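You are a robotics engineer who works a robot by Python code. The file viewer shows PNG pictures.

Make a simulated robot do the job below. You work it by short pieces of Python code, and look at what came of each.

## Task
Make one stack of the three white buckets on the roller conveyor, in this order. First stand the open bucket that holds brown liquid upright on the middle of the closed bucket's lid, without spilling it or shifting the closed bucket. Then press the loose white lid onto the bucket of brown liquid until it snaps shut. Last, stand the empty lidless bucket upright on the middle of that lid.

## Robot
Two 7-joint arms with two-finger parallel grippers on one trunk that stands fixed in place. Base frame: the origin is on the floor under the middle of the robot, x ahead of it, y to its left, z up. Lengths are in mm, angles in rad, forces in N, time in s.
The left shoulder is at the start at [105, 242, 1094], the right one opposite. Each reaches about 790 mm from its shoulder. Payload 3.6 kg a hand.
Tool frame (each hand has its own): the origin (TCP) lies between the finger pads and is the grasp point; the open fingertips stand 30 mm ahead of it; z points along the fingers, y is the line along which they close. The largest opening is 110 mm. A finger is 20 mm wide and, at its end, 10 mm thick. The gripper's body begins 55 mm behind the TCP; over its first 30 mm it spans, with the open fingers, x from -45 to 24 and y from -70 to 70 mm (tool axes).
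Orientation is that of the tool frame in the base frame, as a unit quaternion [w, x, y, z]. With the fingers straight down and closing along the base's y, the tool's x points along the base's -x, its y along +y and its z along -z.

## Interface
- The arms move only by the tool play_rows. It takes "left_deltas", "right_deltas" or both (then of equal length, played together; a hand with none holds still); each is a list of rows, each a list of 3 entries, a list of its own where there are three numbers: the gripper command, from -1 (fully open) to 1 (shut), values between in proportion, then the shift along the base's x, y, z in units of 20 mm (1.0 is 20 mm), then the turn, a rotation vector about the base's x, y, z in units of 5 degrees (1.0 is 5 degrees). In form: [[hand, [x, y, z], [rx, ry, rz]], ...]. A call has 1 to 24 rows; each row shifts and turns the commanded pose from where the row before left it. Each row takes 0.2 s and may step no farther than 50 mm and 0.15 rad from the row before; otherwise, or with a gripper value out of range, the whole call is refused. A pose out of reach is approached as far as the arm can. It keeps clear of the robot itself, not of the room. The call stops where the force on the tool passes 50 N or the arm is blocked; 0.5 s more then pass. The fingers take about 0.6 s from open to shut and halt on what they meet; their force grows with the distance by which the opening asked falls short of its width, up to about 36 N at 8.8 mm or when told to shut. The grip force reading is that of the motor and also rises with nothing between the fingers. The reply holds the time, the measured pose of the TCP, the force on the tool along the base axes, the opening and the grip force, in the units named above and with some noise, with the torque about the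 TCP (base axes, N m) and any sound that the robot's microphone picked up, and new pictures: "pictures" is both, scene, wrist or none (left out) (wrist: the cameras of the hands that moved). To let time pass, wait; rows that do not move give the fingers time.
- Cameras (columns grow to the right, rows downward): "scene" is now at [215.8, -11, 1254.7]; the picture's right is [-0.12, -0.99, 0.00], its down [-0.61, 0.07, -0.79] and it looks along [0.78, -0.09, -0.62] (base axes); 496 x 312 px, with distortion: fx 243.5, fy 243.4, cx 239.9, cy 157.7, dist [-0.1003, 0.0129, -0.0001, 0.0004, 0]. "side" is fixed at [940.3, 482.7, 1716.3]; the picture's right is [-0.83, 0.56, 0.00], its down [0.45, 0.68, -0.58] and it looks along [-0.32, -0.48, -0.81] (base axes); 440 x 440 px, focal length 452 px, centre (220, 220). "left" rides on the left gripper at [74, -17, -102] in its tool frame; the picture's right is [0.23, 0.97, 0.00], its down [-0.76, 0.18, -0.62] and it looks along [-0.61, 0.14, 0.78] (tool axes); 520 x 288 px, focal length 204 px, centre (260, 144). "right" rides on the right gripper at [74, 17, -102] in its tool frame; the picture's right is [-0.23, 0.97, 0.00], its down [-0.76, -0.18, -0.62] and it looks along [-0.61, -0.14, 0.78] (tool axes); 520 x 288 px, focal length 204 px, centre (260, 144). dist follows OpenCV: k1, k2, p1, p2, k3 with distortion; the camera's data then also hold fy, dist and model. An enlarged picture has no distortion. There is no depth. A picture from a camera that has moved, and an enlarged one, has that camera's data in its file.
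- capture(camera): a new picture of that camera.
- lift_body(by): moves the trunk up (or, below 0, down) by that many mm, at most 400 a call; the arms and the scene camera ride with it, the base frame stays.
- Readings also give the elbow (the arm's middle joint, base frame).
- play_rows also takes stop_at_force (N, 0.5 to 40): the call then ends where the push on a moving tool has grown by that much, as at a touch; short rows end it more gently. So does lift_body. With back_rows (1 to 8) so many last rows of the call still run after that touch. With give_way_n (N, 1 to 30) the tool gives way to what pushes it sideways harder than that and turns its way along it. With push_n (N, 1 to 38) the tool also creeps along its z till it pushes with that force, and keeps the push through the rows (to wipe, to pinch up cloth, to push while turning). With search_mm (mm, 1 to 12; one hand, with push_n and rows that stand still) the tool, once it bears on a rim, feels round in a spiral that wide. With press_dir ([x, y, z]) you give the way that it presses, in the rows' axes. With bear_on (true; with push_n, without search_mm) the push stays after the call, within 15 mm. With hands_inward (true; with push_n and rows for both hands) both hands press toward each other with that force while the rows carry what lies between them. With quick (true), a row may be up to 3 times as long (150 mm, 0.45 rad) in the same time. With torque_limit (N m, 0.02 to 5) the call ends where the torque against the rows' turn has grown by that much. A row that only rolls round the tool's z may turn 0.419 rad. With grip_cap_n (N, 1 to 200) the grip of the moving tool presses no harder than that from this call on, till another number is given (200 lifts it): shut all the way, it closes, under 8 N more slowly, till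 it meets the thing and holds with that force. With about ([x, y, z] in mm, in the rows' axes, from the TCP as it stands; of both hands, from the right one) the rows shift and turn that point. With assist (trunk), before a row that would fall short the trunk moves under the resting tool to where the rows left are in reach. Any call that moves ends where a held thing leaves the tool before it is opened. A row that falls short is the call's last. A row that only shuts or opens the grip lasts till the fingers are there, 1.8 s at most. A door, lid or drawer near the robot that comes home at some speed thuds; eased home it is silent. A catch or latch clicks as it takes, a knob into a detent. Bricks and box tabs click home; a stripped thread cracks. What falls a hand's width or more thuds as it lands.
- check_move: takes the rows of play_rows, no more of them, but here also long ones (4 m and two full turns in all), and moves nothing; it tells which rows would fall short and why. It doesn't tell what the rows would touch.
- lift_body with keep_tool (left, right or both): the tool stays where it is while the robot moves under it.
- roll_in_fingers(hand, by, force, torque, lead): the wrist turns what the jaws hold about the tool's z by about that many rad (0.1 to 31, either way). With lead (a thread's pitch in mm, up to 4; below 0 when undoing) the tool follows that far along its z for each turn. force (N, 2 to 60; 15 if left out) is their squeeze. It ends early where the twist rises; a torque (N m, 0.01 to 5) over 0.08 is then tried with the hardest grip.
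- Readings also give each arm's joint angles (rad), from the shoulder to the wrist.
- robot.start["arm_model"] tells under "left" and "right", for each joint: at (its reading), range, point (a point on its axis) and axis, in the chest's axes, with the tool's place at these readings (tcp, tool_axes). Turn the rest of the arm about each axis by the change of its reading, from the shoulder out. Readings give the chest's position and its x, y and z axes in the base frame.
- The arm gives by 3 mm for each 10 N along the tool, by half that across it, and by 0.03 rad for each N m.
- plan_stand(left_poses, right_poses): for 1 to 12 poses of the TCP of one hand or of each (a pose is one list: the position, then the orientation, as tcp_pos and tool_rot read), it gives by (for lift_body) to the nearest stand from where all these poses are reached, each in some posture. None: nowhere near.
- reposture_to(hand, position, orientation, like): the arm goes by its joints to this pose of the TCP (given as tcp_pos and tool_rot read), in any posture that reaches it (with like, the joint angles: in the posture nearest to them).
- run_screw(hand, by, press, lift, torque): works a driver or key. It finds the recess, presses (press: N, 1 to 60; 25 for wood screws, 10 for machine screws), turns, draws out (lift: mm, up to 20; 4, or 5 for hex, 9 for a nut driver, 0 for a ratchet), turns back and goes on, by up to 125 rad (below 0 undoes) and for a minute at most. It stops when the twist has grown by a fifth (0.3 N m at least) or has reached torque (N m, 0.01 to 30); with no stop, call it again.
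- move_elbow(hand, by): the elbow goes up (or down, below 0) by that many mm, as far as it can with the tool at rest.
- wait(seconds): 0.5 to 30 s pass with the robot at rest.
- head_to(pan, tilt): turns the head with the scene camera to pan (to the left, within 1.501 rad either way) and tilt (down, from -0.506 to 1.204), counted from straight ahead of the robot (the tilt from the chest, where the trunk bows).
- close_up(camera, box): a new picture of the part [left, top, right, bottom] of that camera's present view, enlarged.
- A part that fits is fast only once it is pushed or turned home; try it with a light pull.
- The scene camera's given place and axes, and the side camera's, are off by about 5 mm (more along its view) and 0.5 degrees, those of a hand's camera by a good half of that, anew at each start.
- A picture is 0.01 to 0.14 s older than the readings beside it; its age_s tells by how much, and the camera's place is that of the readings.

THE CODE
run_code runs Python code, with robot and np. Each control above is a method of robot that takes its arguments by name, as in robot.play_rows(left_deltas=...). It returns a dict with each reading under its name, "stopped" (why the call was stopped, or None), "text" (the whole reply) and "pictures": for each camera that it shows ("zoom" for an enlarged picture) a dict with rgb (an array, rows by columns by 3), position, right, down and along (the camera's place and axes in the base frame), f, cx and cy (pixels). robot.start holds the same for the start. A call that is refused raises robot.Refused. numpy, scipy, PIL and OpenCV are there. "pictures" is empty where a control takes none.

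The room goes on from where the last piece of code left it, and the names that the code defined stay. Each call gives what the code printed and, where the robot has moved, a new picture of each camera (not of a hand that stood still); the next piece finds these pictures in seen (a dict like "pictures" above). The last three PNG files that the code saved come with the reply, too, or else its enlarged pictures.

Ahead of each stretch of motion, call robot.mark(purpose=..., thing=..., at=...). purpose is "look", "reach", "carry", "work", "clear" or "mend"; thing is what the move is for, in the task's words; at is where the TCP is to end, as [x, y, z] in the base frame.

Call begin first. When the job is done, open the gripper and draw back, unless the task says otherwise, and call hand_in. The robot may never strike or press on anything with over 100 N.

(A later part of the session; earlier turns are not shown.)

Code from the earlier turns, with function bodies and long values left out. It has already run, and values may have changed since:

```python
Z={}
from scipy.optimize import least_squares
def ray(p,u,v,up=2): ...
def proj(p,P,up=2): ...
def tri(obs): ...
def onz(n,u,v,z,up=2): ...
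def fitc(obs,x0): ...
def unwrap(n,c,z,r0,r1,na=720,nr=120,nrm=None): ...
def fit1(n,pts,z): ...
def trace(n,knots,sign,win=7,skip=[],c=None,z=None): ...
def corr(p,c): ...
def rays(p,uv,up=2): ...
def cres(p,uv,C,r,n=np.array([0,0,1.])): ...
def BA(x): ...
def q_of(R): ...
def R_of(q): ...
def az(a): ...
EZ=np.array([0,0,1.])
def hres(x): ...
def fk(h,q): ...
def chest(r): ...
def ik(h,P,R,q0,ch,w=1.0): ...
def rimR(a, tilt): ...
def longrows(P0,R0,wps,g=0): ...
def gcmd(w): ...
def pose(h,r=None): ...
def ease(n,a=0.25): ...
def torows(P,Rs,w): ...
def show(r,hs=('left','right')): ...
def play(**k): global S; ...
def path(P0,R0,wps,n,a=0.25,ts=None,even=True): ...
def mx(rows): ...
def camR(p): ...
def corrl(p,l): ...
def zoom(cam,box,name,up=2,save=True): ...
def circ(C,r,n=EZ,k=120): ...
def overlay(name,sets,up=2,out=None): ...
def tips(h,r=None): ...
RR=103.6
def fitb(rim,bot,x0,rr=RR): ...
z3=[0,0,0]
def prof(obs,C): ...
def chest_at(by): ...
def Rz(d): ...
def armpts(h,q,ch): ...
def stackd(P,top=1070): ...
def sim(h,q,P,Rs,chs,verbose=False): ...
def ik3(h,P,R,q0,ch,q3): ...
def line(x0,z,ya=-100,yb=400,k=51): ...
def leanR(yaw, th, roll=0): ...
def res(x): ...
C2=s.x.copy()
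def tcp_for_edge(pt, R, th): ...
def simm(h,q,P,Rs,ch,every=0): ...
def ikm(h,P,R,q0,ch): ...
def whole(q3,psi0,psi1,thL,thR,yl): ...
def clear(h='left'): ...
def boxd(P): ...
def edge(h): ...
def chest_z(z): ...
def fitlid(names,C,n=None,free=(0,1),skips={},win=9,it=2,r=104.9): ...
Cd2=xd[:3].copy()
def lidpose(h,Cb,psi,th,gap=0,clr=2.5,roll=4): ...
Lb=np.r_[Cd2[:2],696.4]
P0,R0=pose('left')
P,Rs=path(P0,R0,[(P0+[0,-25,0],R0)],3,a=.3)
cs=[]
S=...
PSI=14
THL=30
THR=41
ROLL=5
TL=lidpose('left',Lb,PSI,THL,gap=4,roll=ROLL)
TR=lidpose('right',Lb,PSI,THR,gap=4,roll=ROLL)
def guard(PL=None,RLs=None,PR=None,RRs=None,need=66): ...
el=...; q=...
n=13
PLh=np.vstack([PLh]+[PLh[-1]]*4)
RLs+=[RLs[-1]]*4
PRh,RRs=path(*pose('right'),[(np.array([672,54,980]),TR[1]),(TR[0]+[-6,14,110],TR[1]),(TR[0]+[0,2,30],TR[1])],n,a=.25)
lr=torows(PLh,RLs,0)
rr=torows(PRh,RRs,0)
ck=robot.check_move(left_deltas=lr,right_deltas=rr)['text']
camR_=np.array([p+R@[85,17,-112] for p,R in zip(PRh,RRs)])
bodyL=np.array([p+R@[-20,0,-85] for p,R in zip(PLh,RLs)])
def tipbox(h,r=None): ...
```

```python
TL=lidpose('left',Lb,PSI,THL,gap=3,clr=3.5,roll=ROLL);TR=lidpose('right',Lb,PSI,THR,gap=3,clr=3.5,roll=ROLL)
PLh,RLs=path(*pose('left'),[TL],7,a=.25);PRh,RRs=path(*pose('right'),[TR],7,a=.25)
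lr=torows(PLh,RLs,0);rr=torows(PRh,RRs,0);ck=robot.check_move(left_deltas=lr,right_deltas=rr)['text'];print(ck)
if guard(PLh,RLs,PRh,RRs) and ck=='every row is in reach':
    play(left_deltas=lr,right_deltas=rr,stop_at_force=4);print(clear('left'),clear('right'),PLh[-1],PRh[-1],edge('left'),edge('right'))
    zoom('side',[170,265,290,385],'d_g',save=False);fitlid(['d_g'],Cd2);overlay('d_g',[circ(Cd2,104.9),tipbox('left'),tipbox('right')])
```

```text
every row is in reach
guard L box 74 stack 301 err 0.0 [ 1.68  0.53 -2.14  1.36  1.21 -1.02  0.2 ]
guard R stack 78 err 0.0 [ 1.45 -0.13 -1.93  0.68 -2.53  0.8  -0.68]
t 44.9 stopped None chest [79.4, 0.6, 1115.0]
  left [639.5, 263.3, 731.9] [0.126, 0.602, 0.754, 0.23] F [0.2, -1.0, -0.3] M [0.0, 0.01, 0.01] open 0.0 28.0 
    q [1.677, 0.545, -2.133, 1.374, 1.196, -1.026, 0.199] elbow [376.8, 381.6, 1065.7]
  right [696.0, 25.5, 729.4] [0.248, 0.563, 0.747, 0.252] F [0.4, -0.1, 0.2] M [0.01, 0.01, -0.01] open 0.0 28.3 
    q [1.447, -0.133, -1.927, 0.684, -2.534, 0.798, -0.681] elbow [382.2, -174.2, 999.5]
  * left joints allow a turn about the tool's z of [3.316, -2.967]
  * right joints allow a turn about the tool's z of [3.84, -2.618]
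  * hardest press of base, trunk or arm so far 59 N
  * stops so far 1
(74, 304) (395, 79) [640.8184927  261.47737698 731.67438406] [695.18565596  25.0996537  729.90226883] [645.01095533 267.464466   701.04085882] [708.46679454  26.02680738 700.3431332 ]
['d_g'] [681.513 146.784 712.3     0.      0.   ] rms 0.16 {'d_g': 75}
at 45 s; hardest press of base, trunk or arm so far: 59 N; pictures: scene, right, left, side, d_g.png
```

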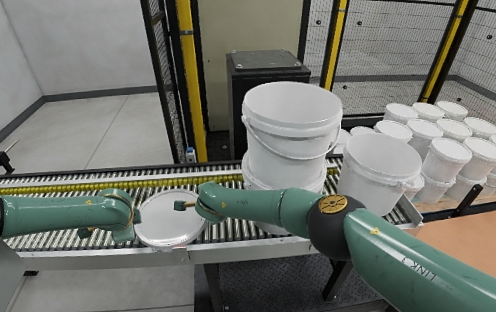

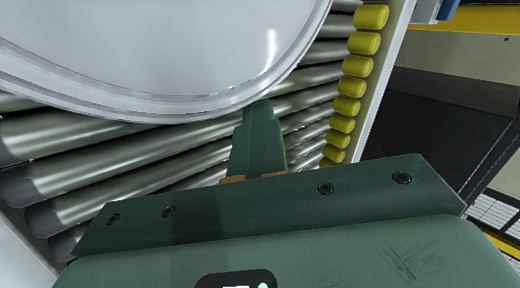

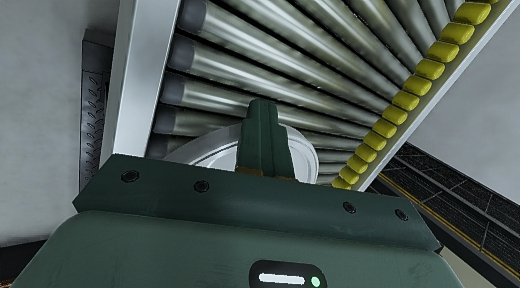

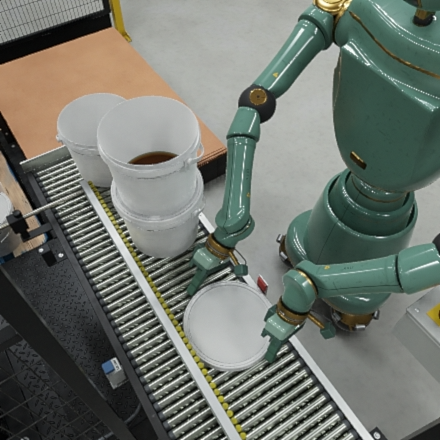

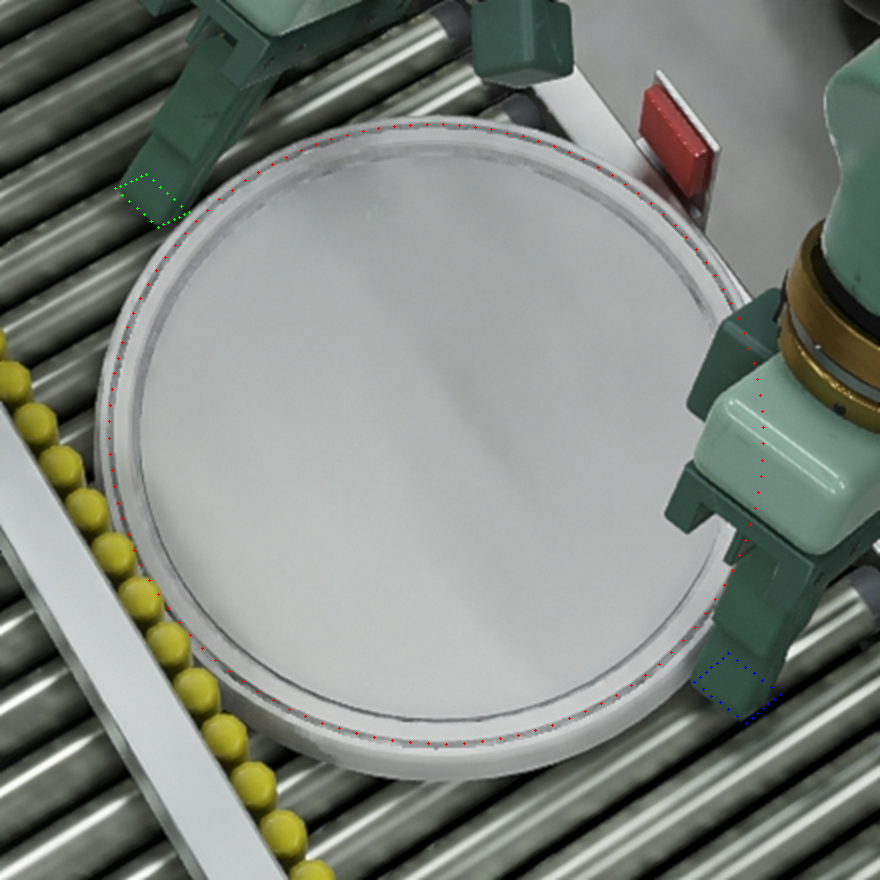

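```python
TL=lidpose('left',Lb,PSI,THL,gap=-2.2,clr=3.2,roll=ROLL);TR=lidpose('right',Lb,PSI,THR,gap=-2.2,clr=3.2,roll=ROLL)
dL=TL[0]-(pose('left')[0]+PLh[-1])/2;dR=TR[0]-(pose('right')[0]+PRh[-1])/2;print(dL,dR)
w=[.35,.3,.2,.15,0,0]
play(left_deltas=[[1,(dL*k/20).tolist(),z3] for k in w],right_deltas=[[1,(dR*k/20).tolist(),z3] for k in w]);print(clear('left'),clear('right'),edge('left'),edge('right'))
zoom('side',[170,265,290,385],'d_g',save=False);fitlid(['d_g'],Cd2);overlay('d_g',[circ(Cd2,104.9),tipbox('left'),tipbox('right')])
zoom('right',[190,60,330,160],'r_sq');zoom('left',[190,70,330,170],'l_sq')
```

```text
[ 2.07897489 -5.88957713 -0.41166638] [-1.40580085  4.88308442 -0.04772399]
t 46.2 stopped None chest [79.3, 0.6, 1115.0]
  left [641.3, 257.1, 730.5] [0.125, 0.602, 0.754, 0.231] F [-0.9, 2.4, 1.7] M [0.04, -0.01, 0.02] open 0.0 27.5 
    q [1.674, 0.527, -2.129, 1.36, 1.203, -1.037, 0.204] elbow [379.6, 376.1, 1062.6]
  right [694.0, 30.0, 729.0] [0.252, 0.564, 0.746, 0.25] F [0.3, -3.5, 0.7] M [-0.07, -0.03, -0.04] open 0.0 27.9 
    q [1.443, -0.152, -1.932, 0.667, -2.539, 0.81, -0.677] elbow [383.9, -166.0, 995.6]
  * left_mean force [-1.42, 4.71, 1.58]
  * right_mean force [0.88, -3.62, 0.18]
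  * left joints allow a turn about the tool's z of [3.316, -2.967]
  * right joints allow a turn about the tool's z of [3.84, -2.443]
  * hardest press of base, trunk or arm so far 59 N
  * stops so far 1
(77, 297) (389, 85) [646.79857687 261.3520797  699.65060016] [706.57689263  30.26791496 699.98707196]
['d_g'] [683.774 146.285 712.3     0.      0.   ] rms 0.23 {'d_g': 67}
at 46 s; hardest press of base, trunk or arm so far: 59 N; pictures: scene, right, left, side, d_g.png, r_sq.png, l_sq.png
```

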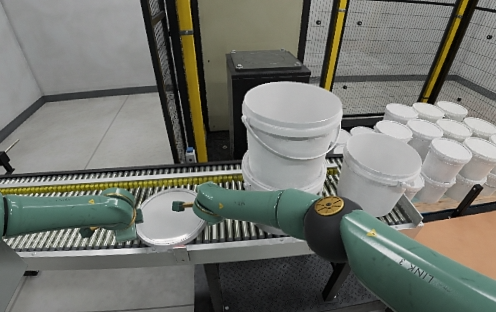

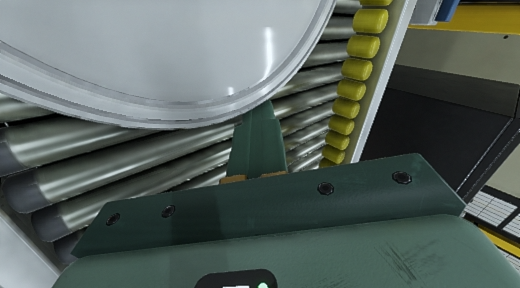

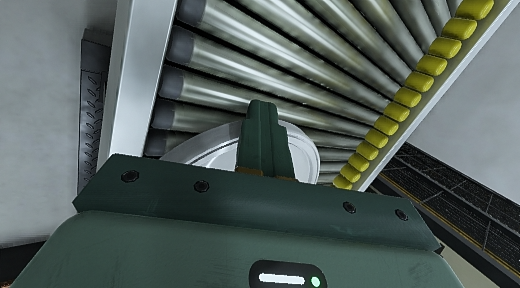

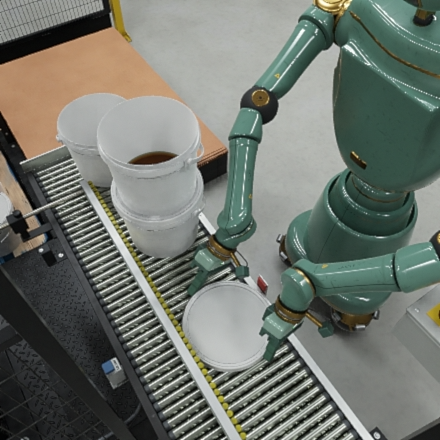

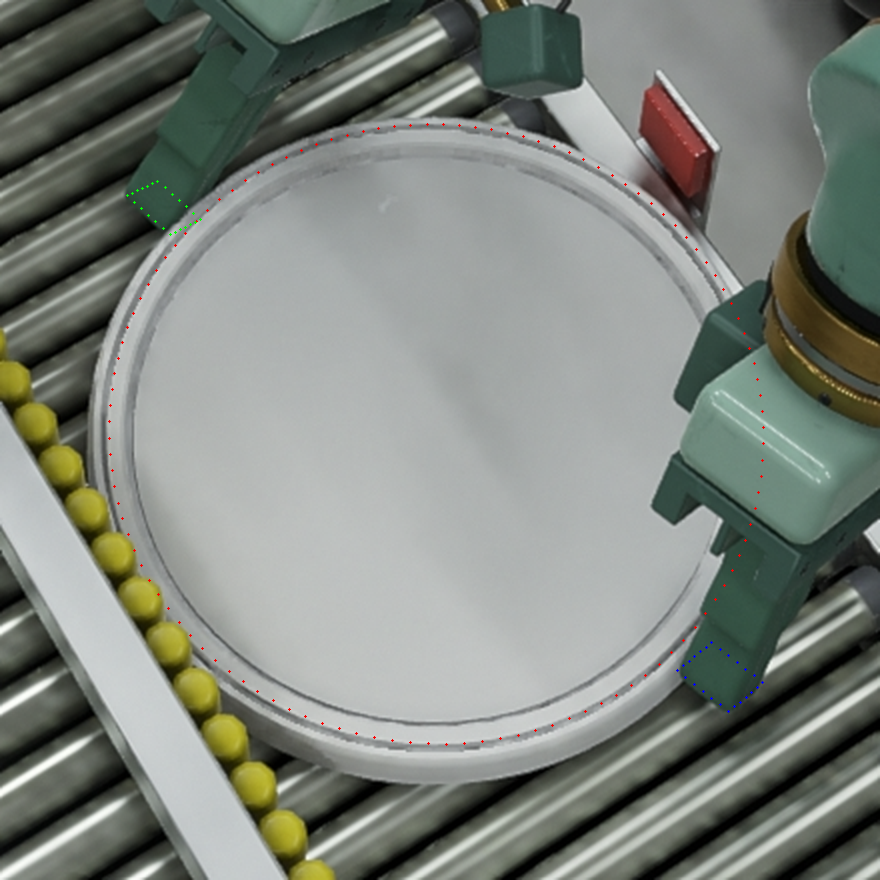

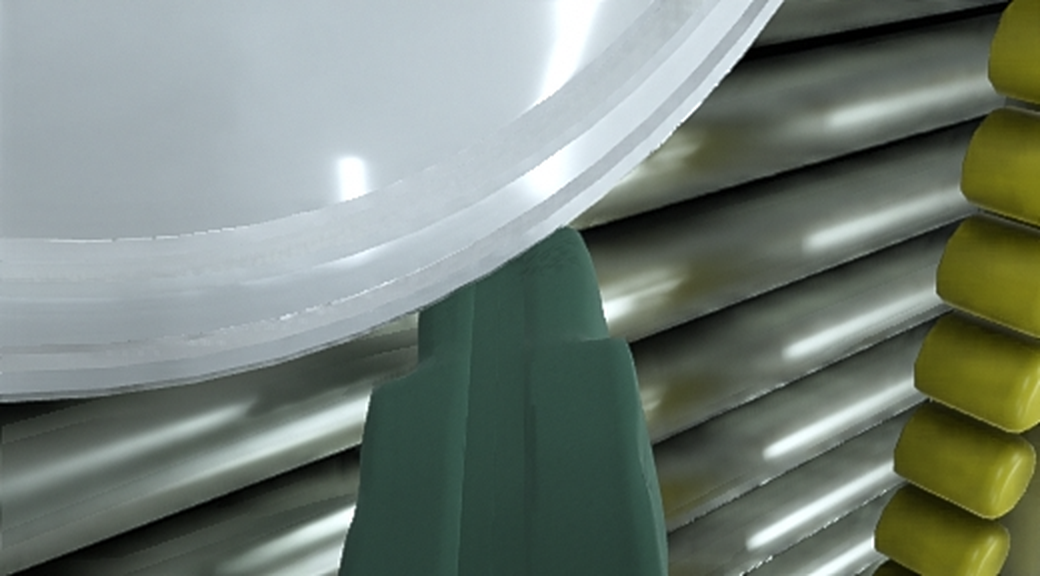

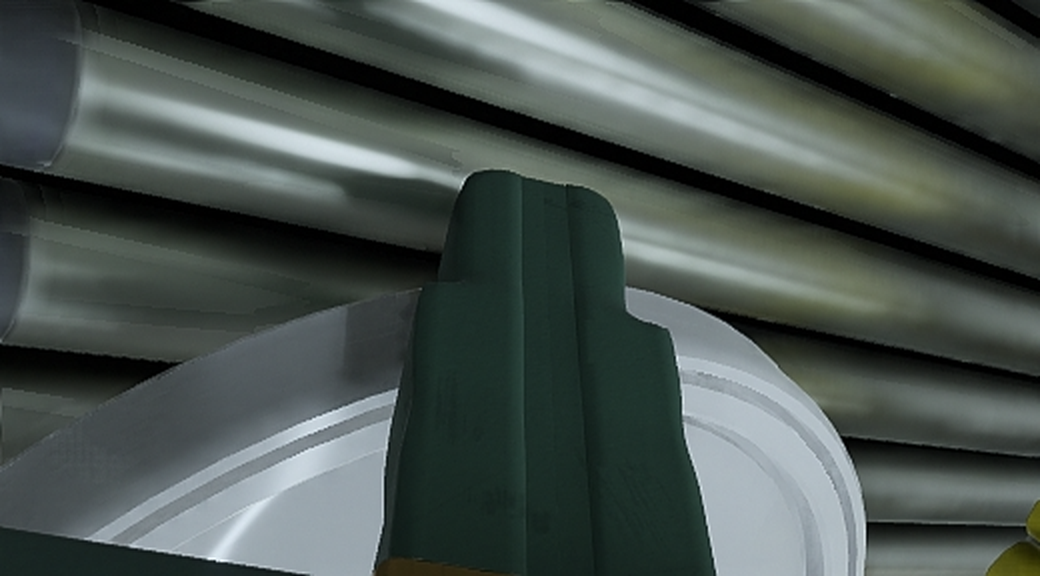

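```python
def lidmid(r=None):
    # middle of the two fingertip ends
    return sum(pose(h,r)[0]+30*pose(h,r)[1][:,2] for h in('left','right'))/2
def carry(P,push=14,hold=0,pre=0,need=66,**k):
    D=np.array(P)-P[0];rows=[[1,z3,z3]]*pre+[[1,(d/20).tolist(),z3] for d in np.diff(D,axis=0)]+[[1,z3,z3]]*hold
    (PL,RL_),(PR,RR_)=pose('left'),pose('right')
    ck=robot.check_move(left_deltas=rows,right_deltas=rows)['text'];print(ck,mx(rows))
    if guard(PL+D,[RL_]*len(D),PR+D,[RR_]*len(D),need) and ck=='every row is in reach':
        play(left_deltas=rows,right_deltas=rows,hands_inward=True,push_n=push,about=(lidmid()-PR).tolist(),**k);print(clear('left'),clear('right'),'mid',lidmid().round(1))
M0=lidmid();Cl0=np.array([683.8,146.3,712.3]);print(M0,Cl0-M0)
robot.mark(purpose='carry',thing='loose white lid',at=lidpose('right',np.r_[C2[:2],1058],PSI,THR,roll=ROLL)[0].tolist())
P,_=path(np.zeros(3),np.eye(3),[(np.array([-1,4,3.5]),np.eye(3)),(np.array([-7,15,5]),np.eye(3))],5,a=.3)
carry(P,pre=4,hold=2)
Cp=Cl0+lidmid()-M0;print(Cp)
zoom('side',[170,268,294,392],'d_i',save=False);fitlid(['d_i'],Cp);overlay('d_i',[circ(Cp,104.9),tipbox('left'),tipbox('right')])
zoom('scene',[110,180,230,260],'s_i',save=False);fitlid(['d_i','s_i'],Cp,free=(0,1,2,3,4));overlay('s_i',[circ(Cp,104.9)])
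zoom('right',[190,60,330,160],'r_sq')
```

```text
[684.51370197 147.8483395  705.59756744] [-0.71370197 -1.5483395   6.70243256]
every row is in reach (np.float64(4.5), np.float64(0.0))
guard L box 68 stack 296 err 0.0 [ 1.69  0.58 -2.14  1.41  1.19 -1.04  0.2 ]
guard R stack 84 err 0.0 [ 1.45 -0.18 -1.94  0.67 -2.55  0.84 -0.66]
t 48.6 stopped None chest [79.5, 0.6, 1115.0]
  left [636.7, 271.5, 735.0] [0.118, 0.603, 0.753, 0.236] F [-3.7, 14.8, -0.4] M [0.29, 0.09, 0.09] open 0.0 27.9 
    q [1.686, 0.565, -2.135, 1.398, 1.196, -1.052, 0.199] elbow [372.8, 390.5, 1068.3]
  right [688.8, 43.5, 733.9] [0.258, 0.567, 0.743, 0.244] F [4.3, -12.5, 0.6] M [-0.28, -0.06, -0.3] open 0.0 27.8 
    q [1.449, -0.197, -1.941, 0.641, -2.548, 0.852, -0.668] elbow [376.6, -151.2, 1001.4]
  * left_mean force [-4.28, 13.58, 0.11]
  * right_mean force [3.89, -13.82, -0.55]
  * left joints allow a turn about the tool's z of [3.316, -2.967]
  * right joints allow a turn about the tool's z of [3.84, -2.443]
  * hardest press of base, trunk or arm so far 59 N
  * stops so far 1
(72, 309) (370, 100) mid [679.6 161.7 710.3]
[678.87435348 160.19808019 717.02490554]
['d_i'] [678.205 160.841 717.025   0.      0.   ] rms 0.82 {'d_i': 27}
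['d_i', 's_i'] [681.395 160.914 717.532   0.005   0.016] rms 0.98 {'d_i': 33, 's_i': 48}
at 49 s; hardest press of base, trunk or arm so far: 59 N; pictures: scene, right, left, side, d_i.png, s_i.png, r_sq.png
```

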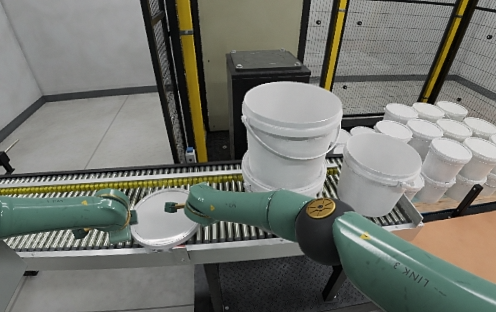

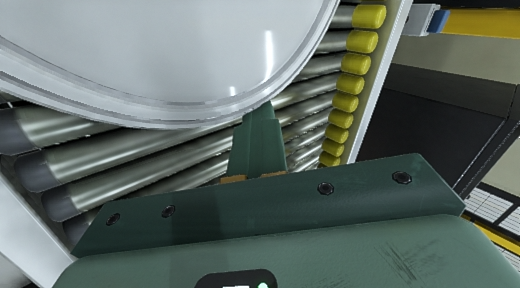

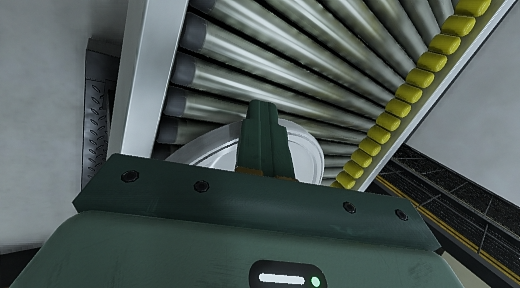

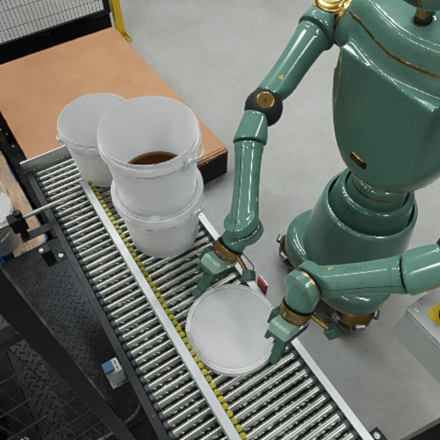

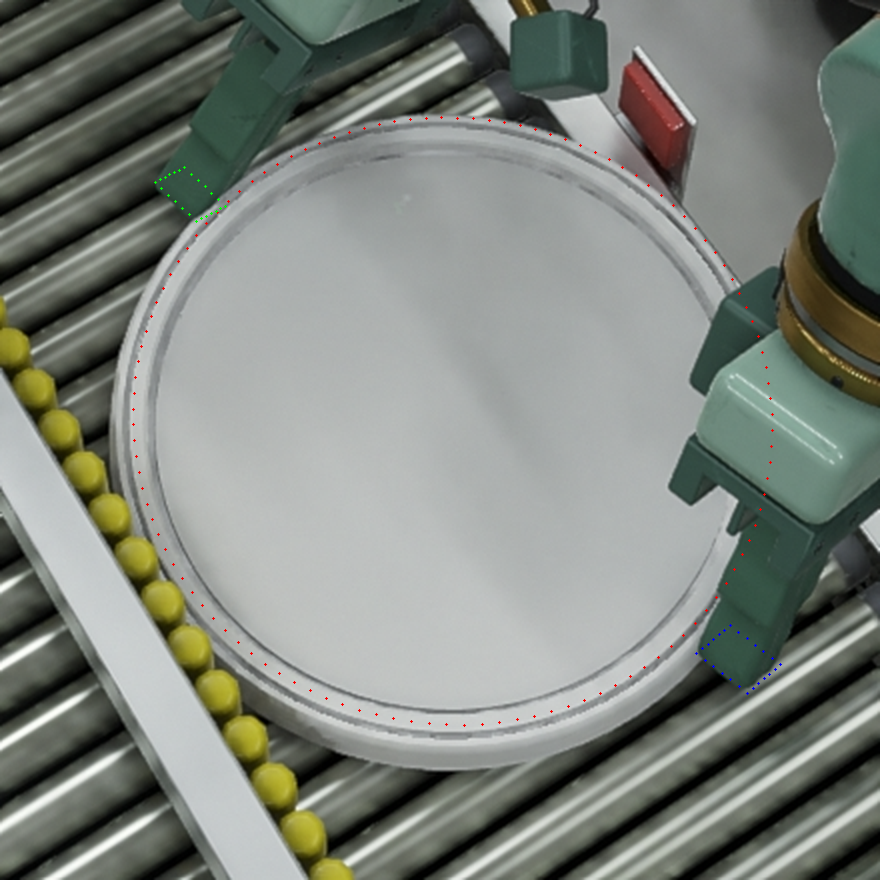

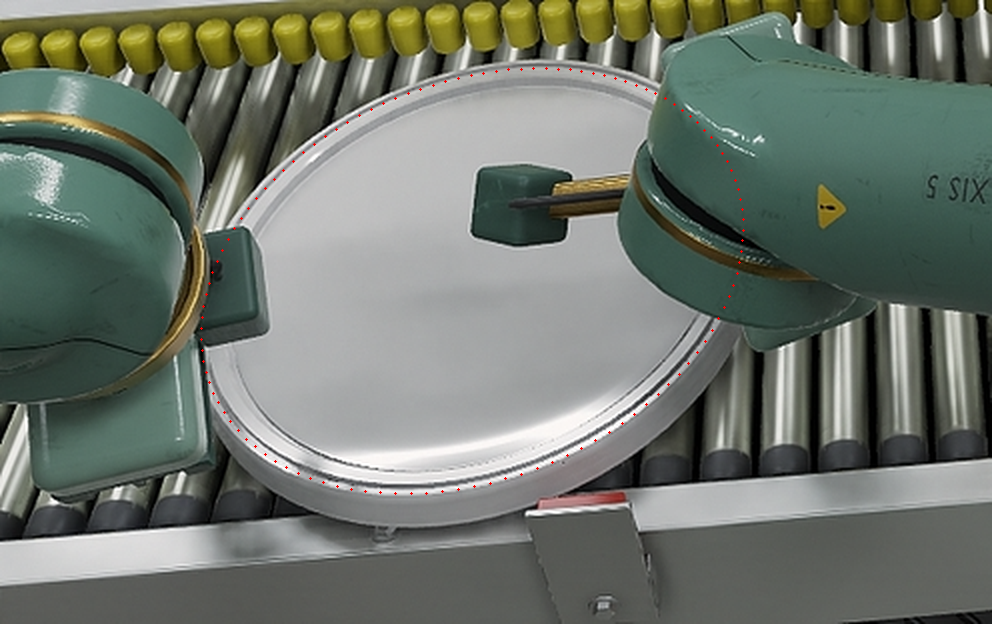

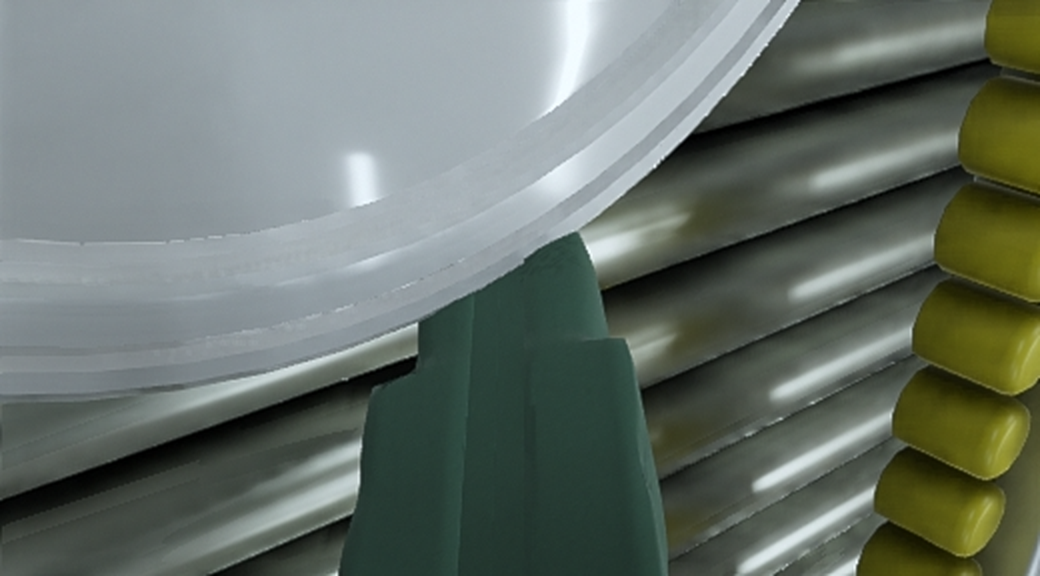

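```python
c0=np.array([682.5,161,717.])
fitlid(['d_i'],c0);fitlid(['s_i'],c0);x=fitlid(['d_i','s_i'],c0,free=(0,1,2,3,4),it=3)
zoom('right',None,'r_i',save=False);fitlid(['r_i'],c0+[1.4,1.1,0]);
print(Rz(-PSI)@(x[:3]-lidmid()))
for h in('left','right'):
    P,R=pose(h);print(h,'lid centre in tool',(R.T@(x[:3]-P)).round(1),'tip in lid frame',(Rz(-PSI)@(P+30*R[:,2]-x[:3])).round(1),'x axis',(Rz(-PSI)@R[:,0]).round(3))
    F=np.array(S[h+'_mean force']);M=np.array(S[h+'_wrist_torque'])*1000;r0=np.cross(F,M)/(F@F);print('   contact in tool',(R.T@r0).round(1))
zoom('left',[190,70,330,170],'l_sq');overlay('r_i',[circ(x[:3],104.9,np.r_[x[3:],1])])
```

```text
['d_i'] [682.497 160.949 717.      0.      0.   ] rms 0.25 {'d_i': 71}
['s_i'] [681.79  160.128 717.      0.      0.   ] rms 0.35 {'s_i': 45}
['d_i', 's_i'] [682.452 160.731 716.241   0.002   0.009] rms 0.18 {'d_i': 71, 's_i': 55}
['r_i'] [683.765 159.468 717.      0.      0.   ] rms 0.27 {'r_i': 28}
[ 2.53349135 -1.67826593  5.91822544]
left lid centre in tool [-120.    11.8   13.7] tip in lid frame [ -2.6 121.4  -7.1] x axis [-0.005  0.994  0.107]
   contact in tool [-1.8 -5.2 21.6]
right lid centre in tool [116.9  11.7  17.2] tip in lid frame [  -2.5 -118.    -4.8] x axis [ 0.017  0.994 -0.107]
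   contact in tool [ 3.9  2.8 28.5]
at 49 s; hardest press of base, trunk or arm so far: 59 N; pictures: l_sq.png, r_i.png
```

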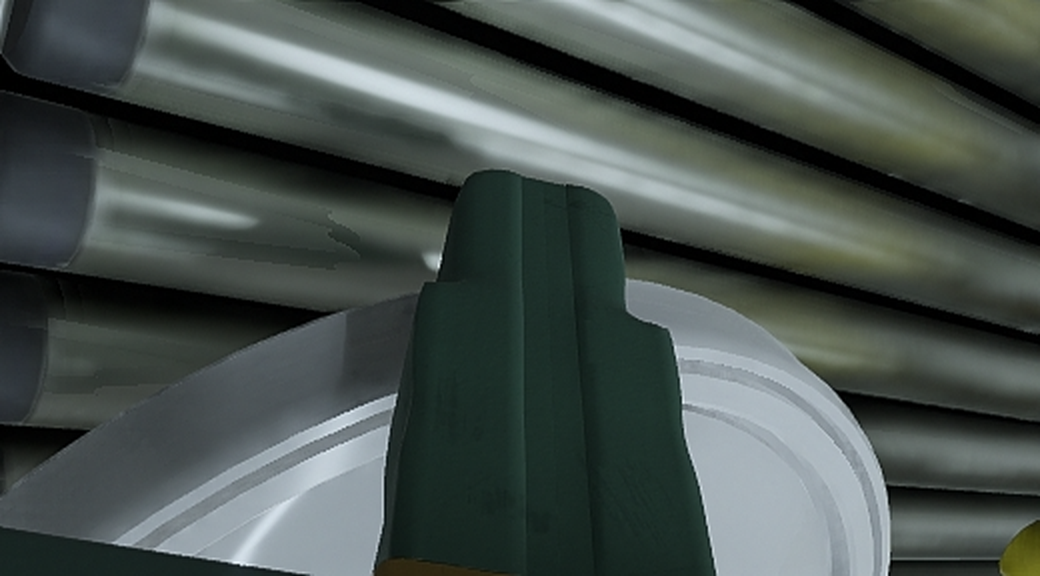

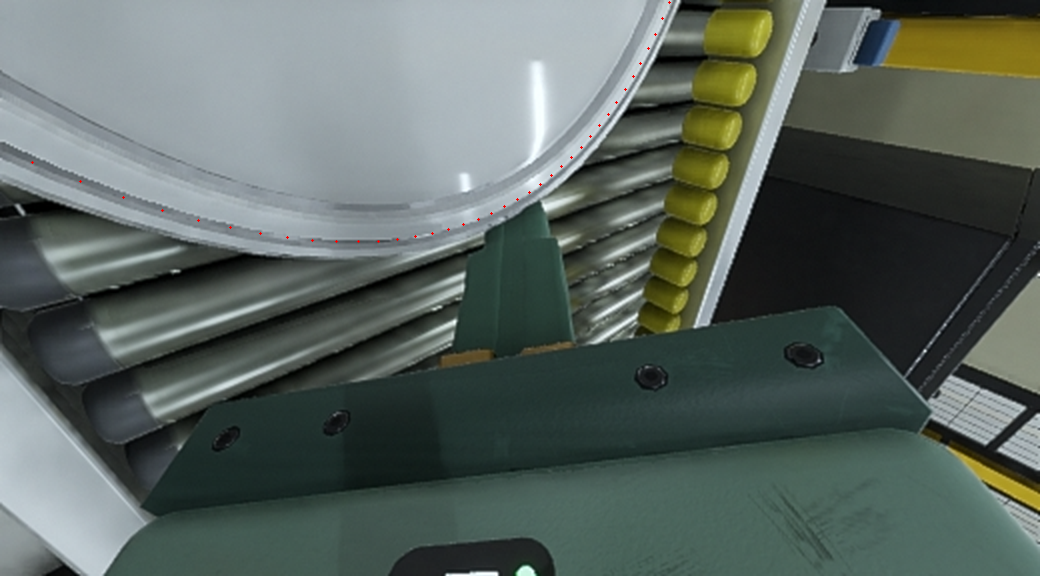

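```python
rel=x[:3]-lidmid()
P,_=path(np.zeros(3),np.eye(3),[(np.array([-6.5,0,2.5]),np.eye(3))],4,a=.3)
carry(P,hold=2)
def lidnow(boxd_,boxs_,tag):
    global rel
    Cp=lidmid()+rel
    zoom('side',boxd_,'d_'+tag,save=False);zoom('scene',boxs_,'s_'+tag,save=False)
    x=fitlid(['d_'+tag],Cp,win=14);x=fitlid(['d_'+tag,'s_'+tag],x[:3],free=(0,1,2,3,4),it=3)
    print('rel',Rz(-PSI)@(x[:3]-lidmid()))
    for n in('d_','s_'):overlay(n+tag,[circ(x[:3],104.9,np.r_[x[3:],1]),tipbox('left'),tipbox('right')])
    return x
x=lidnow([170,268,294,392],[110,180,230,260],'j')
zoom('right',[190,60,330,160],'r_sq2')
```

```text
every row is in reach (np.float64(2.2), np.float64(0.0))
guard L box 69 stack 308 err 0.0 [ 1.7   0.58 -2.14  1.43  1.19 -1.07  0.22]
guard R stack 100 err 0.0 [ 1.47 -0.16 -1.96  0.73 -2.58  0.89 -0.62]
t 50.0 stopped None chest [79.4, 0.7, 1115.0]
  left [629.9, 271.7, 737.9] [0.119, 0.604, 0.752, 0.235] F [-3.0, 12.8, 0.2] M [0.28, 0.1, 0.1] open 0.0 28.1 
    q [1.695, 0.585, -2.136, 1.442, 1.185, -1.073, 0.225] elbow [367.8, 393.6, 1071.5]
  right [683.3, 44.9, 737.4] [0.257, 0.568, 0.743, 0.245] F [3.6, -13.3, -0.1] M [-0.32, -0.08, -0.28] open 0.0 28.2 
    q [1.468, -0.168, -1.957, 0.728, -2.583, 0.888, -0.618] elbow [380.8, -163.5, 1006.6]
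  * left_mean force [-4.03, 13.47, 0.1]
  * right_mean force [3.76, -13.5, -0.04]
  * left joints allow a turn about the tool's z of [3.316, -2.967]
  * right joints allow a turn about the tool's z of [3.84, -2.618]
  * hardest press of base, trunk or arm so far 59 N
  * stops so far 1
(70, 312) (368, 102) mid [673.4 162.5 713.5]
['d_j'] [675.545 161.277 719.43    0.      0.   ] rms 0.21 {'d_j': 63}
['d_j', 's_j'] [675.52  161.187 719.177   0.002   0.006] rms 0.2 {'d_j': 71, 's_j': 52}
rel [ 1.69355104 -1.80379699  5.66583405]
at 50 s; hardest press of base, trunk or arm so far: 59 N; pictures: scene, right, left, side, d_j.png, s_j.png, r_sq2.png
```

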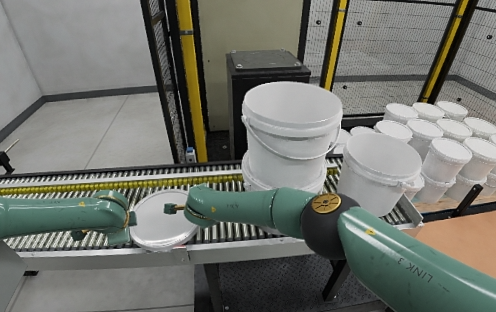

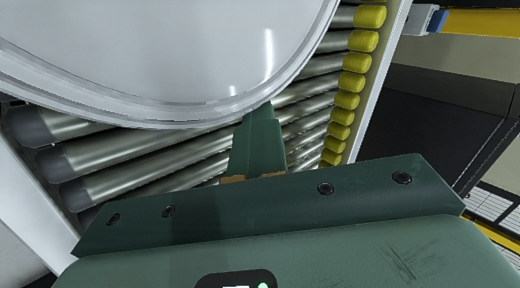

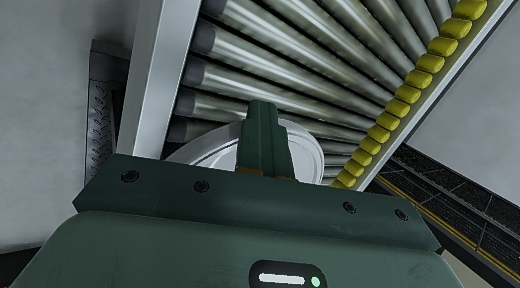

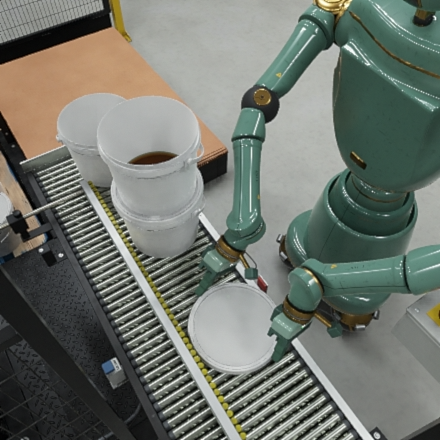

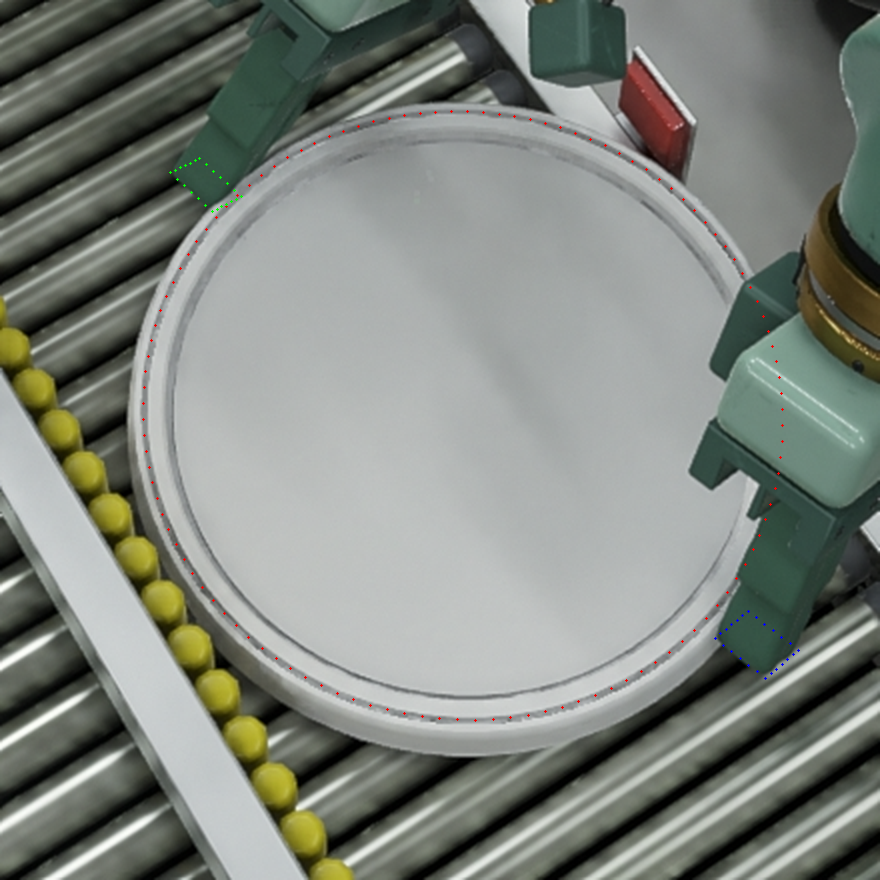

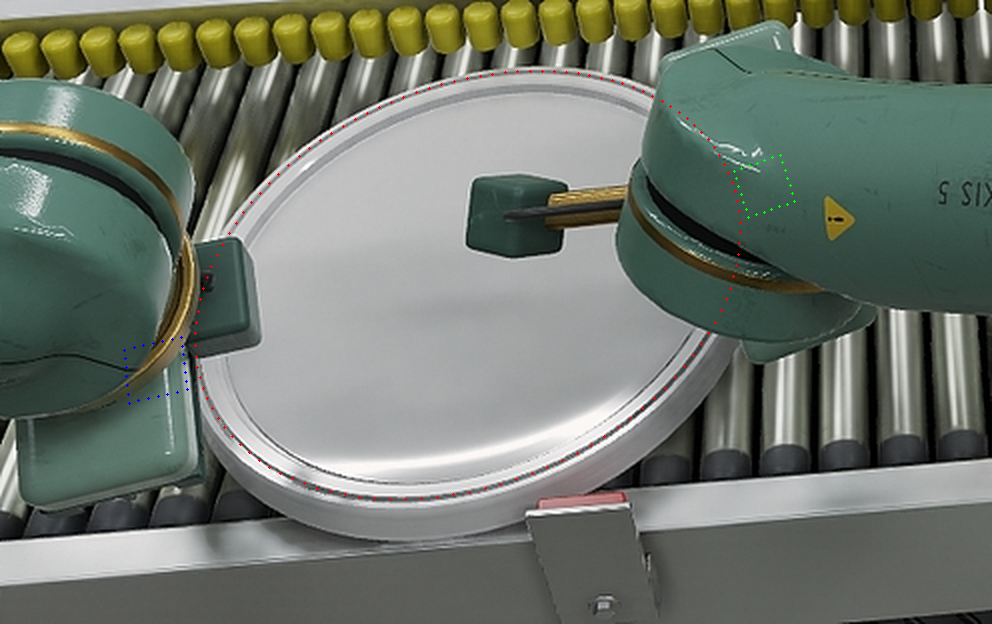

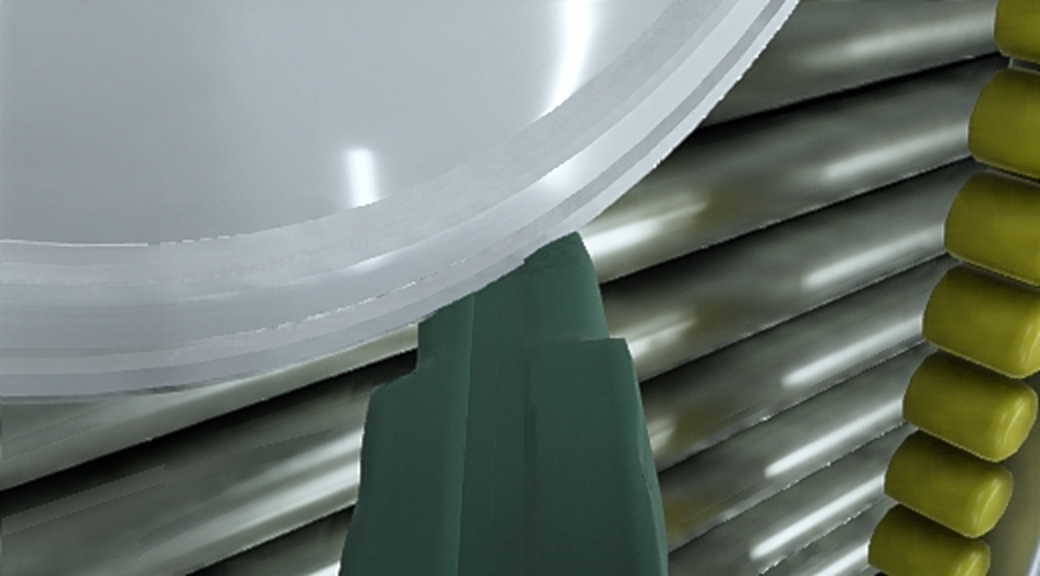

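```python
rel=x[:3]-lidmid()
I3=np.eye(3)
P,_=path(np.zeros(3),I3,[(np.array([-0.5,0,60]),I3),(np.array([-2,-2,330]),I3),(np.array([-3,-22,385]),I3)],24,a=.25)
carry(P,push=15)
print(lidmid()+rel)
zoom('right',[190,60,330,160],'r_sq3');zoom('left',[190,70,330,170],'l_sq3')
```

```text
every row is in reach (np.float64(19.8), np.float64(0.0))
guard L box 69 stack 311 err 0.0 [ 2.43  0.61 -1.97  1.52  2.1  -1.72  0.01]
guard R stack 88 err 0.0 [ 2.21  0.04 -1.74  1.09 -2.14  1.43 -1.12]
t 55.2 stopped None chest [79.4, 0.6, 1115.0]
  left [627.2, 250.8, 1123.6] [0.118, 0.604, 0.752, 0.236] F [-4.7, 12.8, 0.1] M [0.28, 0.09, 0.1] open 0.0 27.7 
    q [2.384, 0.632, -1.895, 1.522, 2.08, -1.777, 0.035] elbow [324.6, 405.9, 1253.5]
  right [680.3, 22.3, 1121.9] [0.256, 0.569, 0.742, 0.244] F [4.0, -15.0, -0.3] M [-0.33, -0.08, -0.31] open 0.0 27.8 
    q [2.22, 0.037, -1.756, 1.1, -2.128, 1.426, -1.107] elbow [385.5, -225.6, 1235.6]
  * left joints allow a turn about the tool's z of [3.491, -3.142]
  * right joints allow a turn about the tool's z of [4.363, -1.92]
  * hardest press of base, trunk or arm so far 59 N
  * stops so far 1
(209, 321) (459, 124) mid [ 670.6  140.8 1098.6]
[ 672.63803101  139.45784222 1104.25898329]
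at 55 s; hardest press of base, trunk or arm so far: 59 N; pictures: scene, right, left, side, r_sq3.png, l_sq3.png
```

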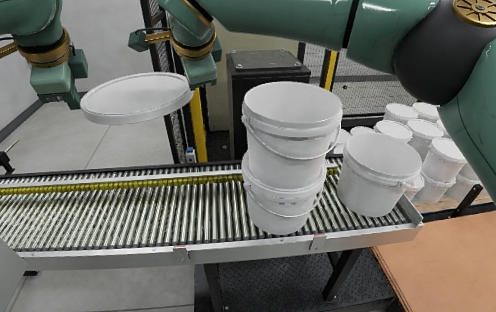

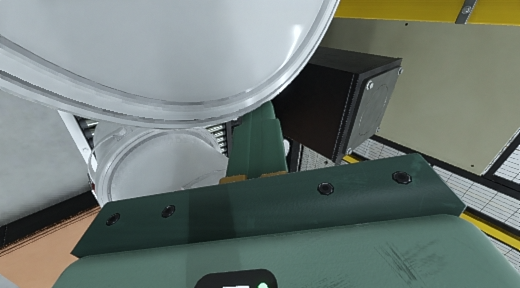

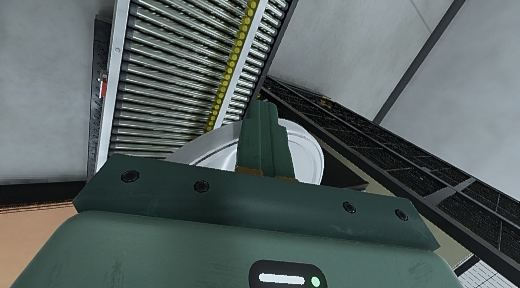

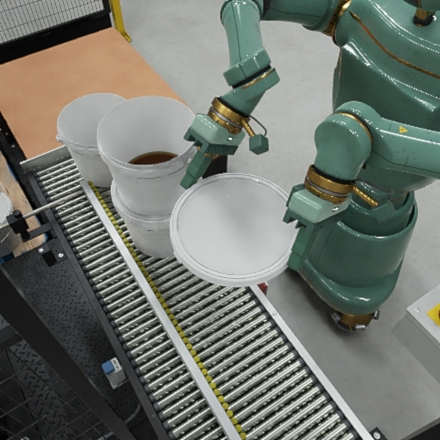

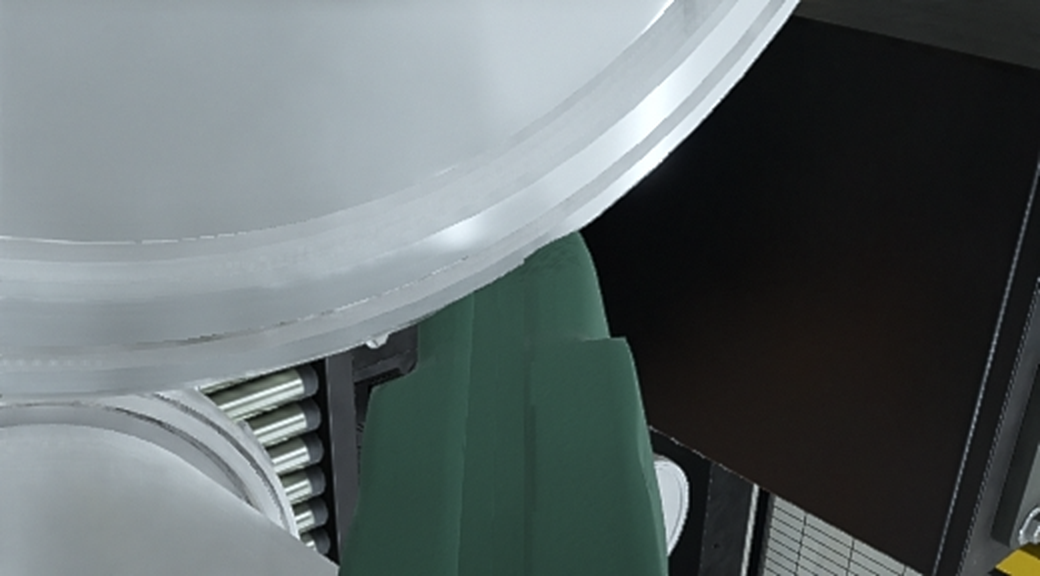

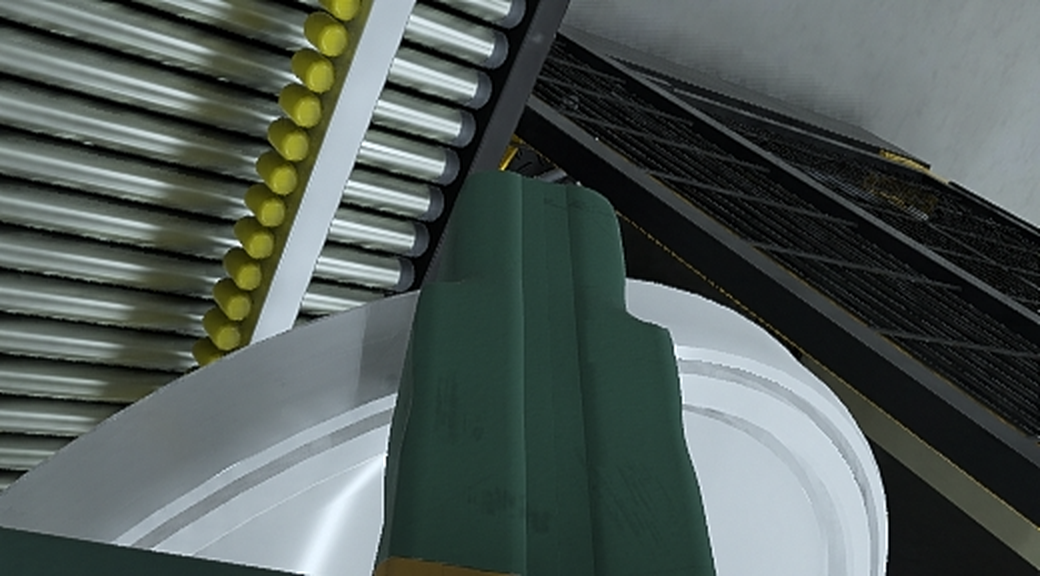

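```python
BD=[85,75,210,200];BS=[228,58,358,150]
zoom('side',BD,'d_ref',save=False);zoom('scene',BS,'s_ref',save=False)
c=np.r_[C2[:2],RR]
Tb={k:trace(k,[(0,40),(1080,40)],1,win=10,c=c,z=C2[2]) for k in('d_ref','s_ref')}
for ks in(['d_ref'],['s_ref']):
    s=least_squares(lambda y:np.concatenate([cres(Z[k],Tb[k],np.r_[y[:2],C2[2]],y[2]) for k in ks]),c,loss='soft_l1');print(ks,s.x.round(2),np.std(s.fun).round(2))
s=least_squares(lambda y:np.concatenate([cres(Z[k],Tb[k],y[:3],RR,np.r_[y[3:],1]) for k in Tb]),np.r_[C2,0,0],loss='soft_l1',x_scale='jac');print(s.x.round(3))
D=np.r_[C2[:2],1089]-(lidmid()+rel)
P,_=path(np.zeros(3),I3,[(np.array([0,-60,3]),I3),(D+[0,45,13],I3),(D,I3)],22,a=.25)
carry(P,push=15,hold=2)
print(lidmid()+rel)
x=lidnow(BD,BS,'k')
```

```text
['d_ref'] [ 669.85 -180.35  103.63] 0.5
['s_ref'] [ 670.47 -180.52  103.58] 0.45
[ 669.991 -180.261 1063.42     0.001   -0.001]
every row is in reach (np.float64(17.9), np.float64(0.0))
guard L box 209 stack 87 err 0.0 [ 2.26 -0.33 -1.87  0.68  2.28 -1.88  0.21]
guard R stack 80 err 0.0 [ 2.23  0.85 -1.79  1.49 -2.03  1.28 -1.49]
t 59.6 stopped None chest [79.9, -1.3, 1115.8]
  left [633.6, -76.9, 1119.2] [0.125, 0.605, 0.752, 0.231] F [-0.7, -0.6, 0.0] M [0.02, 0.01, 0.02] open 0.0 28.1 
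    q [2.227, -0.407, -1.799, 0.504, 2.224, -1.922, 0.131] elbow [350.8, 90.8, 1222.8]
  right [664.3, -229.3, 1114.2] [0.248, 0.564, 0.746, 0.251] F [0.7, 0.2, -0.4] M [0.0, 0.0, 0.01] open 0.0 28.4 
    q [2.251, 0.75, -1.778, 1.576, -2.08, 1.323, -1.328] elbow [321.5, -434.4, 1216.3]
  * left hand out of reach, approached as far as the arm can row 19 (row 19: joint 2 at its end (1 is at the shoulder); short by 15.0 mm and 0.0 rad)
  * left joints allow a turn about the tool's z of [3.142, -2.793]
  * right joints allow a turn about the tool's z of [4.712, -1.745]
  * heard thud
  * hardest press of base, trunk or arm so far 59 N
  * stops so far 1
(235, 99) (657, 88) mid [ 665.8 -148.7 1092.5]
[ 667.8444822  -150.07693805 1098.17279982]
Traceback (most recent call last):
  File "code54", line 13, in <module>
    x=lidnow(BD,BS,'k')
  File "code52", line 9, in lidnow
    x=fitlid(['d_'+tag],Cp,win=14);x=fitlid(['d_'+tag,'s_'+tag],x[:3],free=(0,1,2,3,4),it=3)
  File "code40", line 23, in fitlid
    s=least_squares(res,x[list(free)],loss='soft_l1',f_scale=.5,x_scale='jac');x[list(free)]=s.x
  File "code40", line 22, in res
    return np.concatenate([cres(Z[k],uv,xx[:3],r,np.r_[xx[3:5],1.]) for k,uv in obs.items()])
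           ~~~~~~~~~~~~~~^^^^^^^^^^^^^^^^^^^^^^^^^^^^^^^^^^^^^^^^^^^^^^^^^^^^^^^^^^^^^^^^^^^^
ValueError: need at least one array to concatenate
at 60 s; hardest press of base, trunk or arm so far: 59 N; pictures: scene, right, left, side, 263_zoom.png, 266_zoom.png, 267_zoom.png
```

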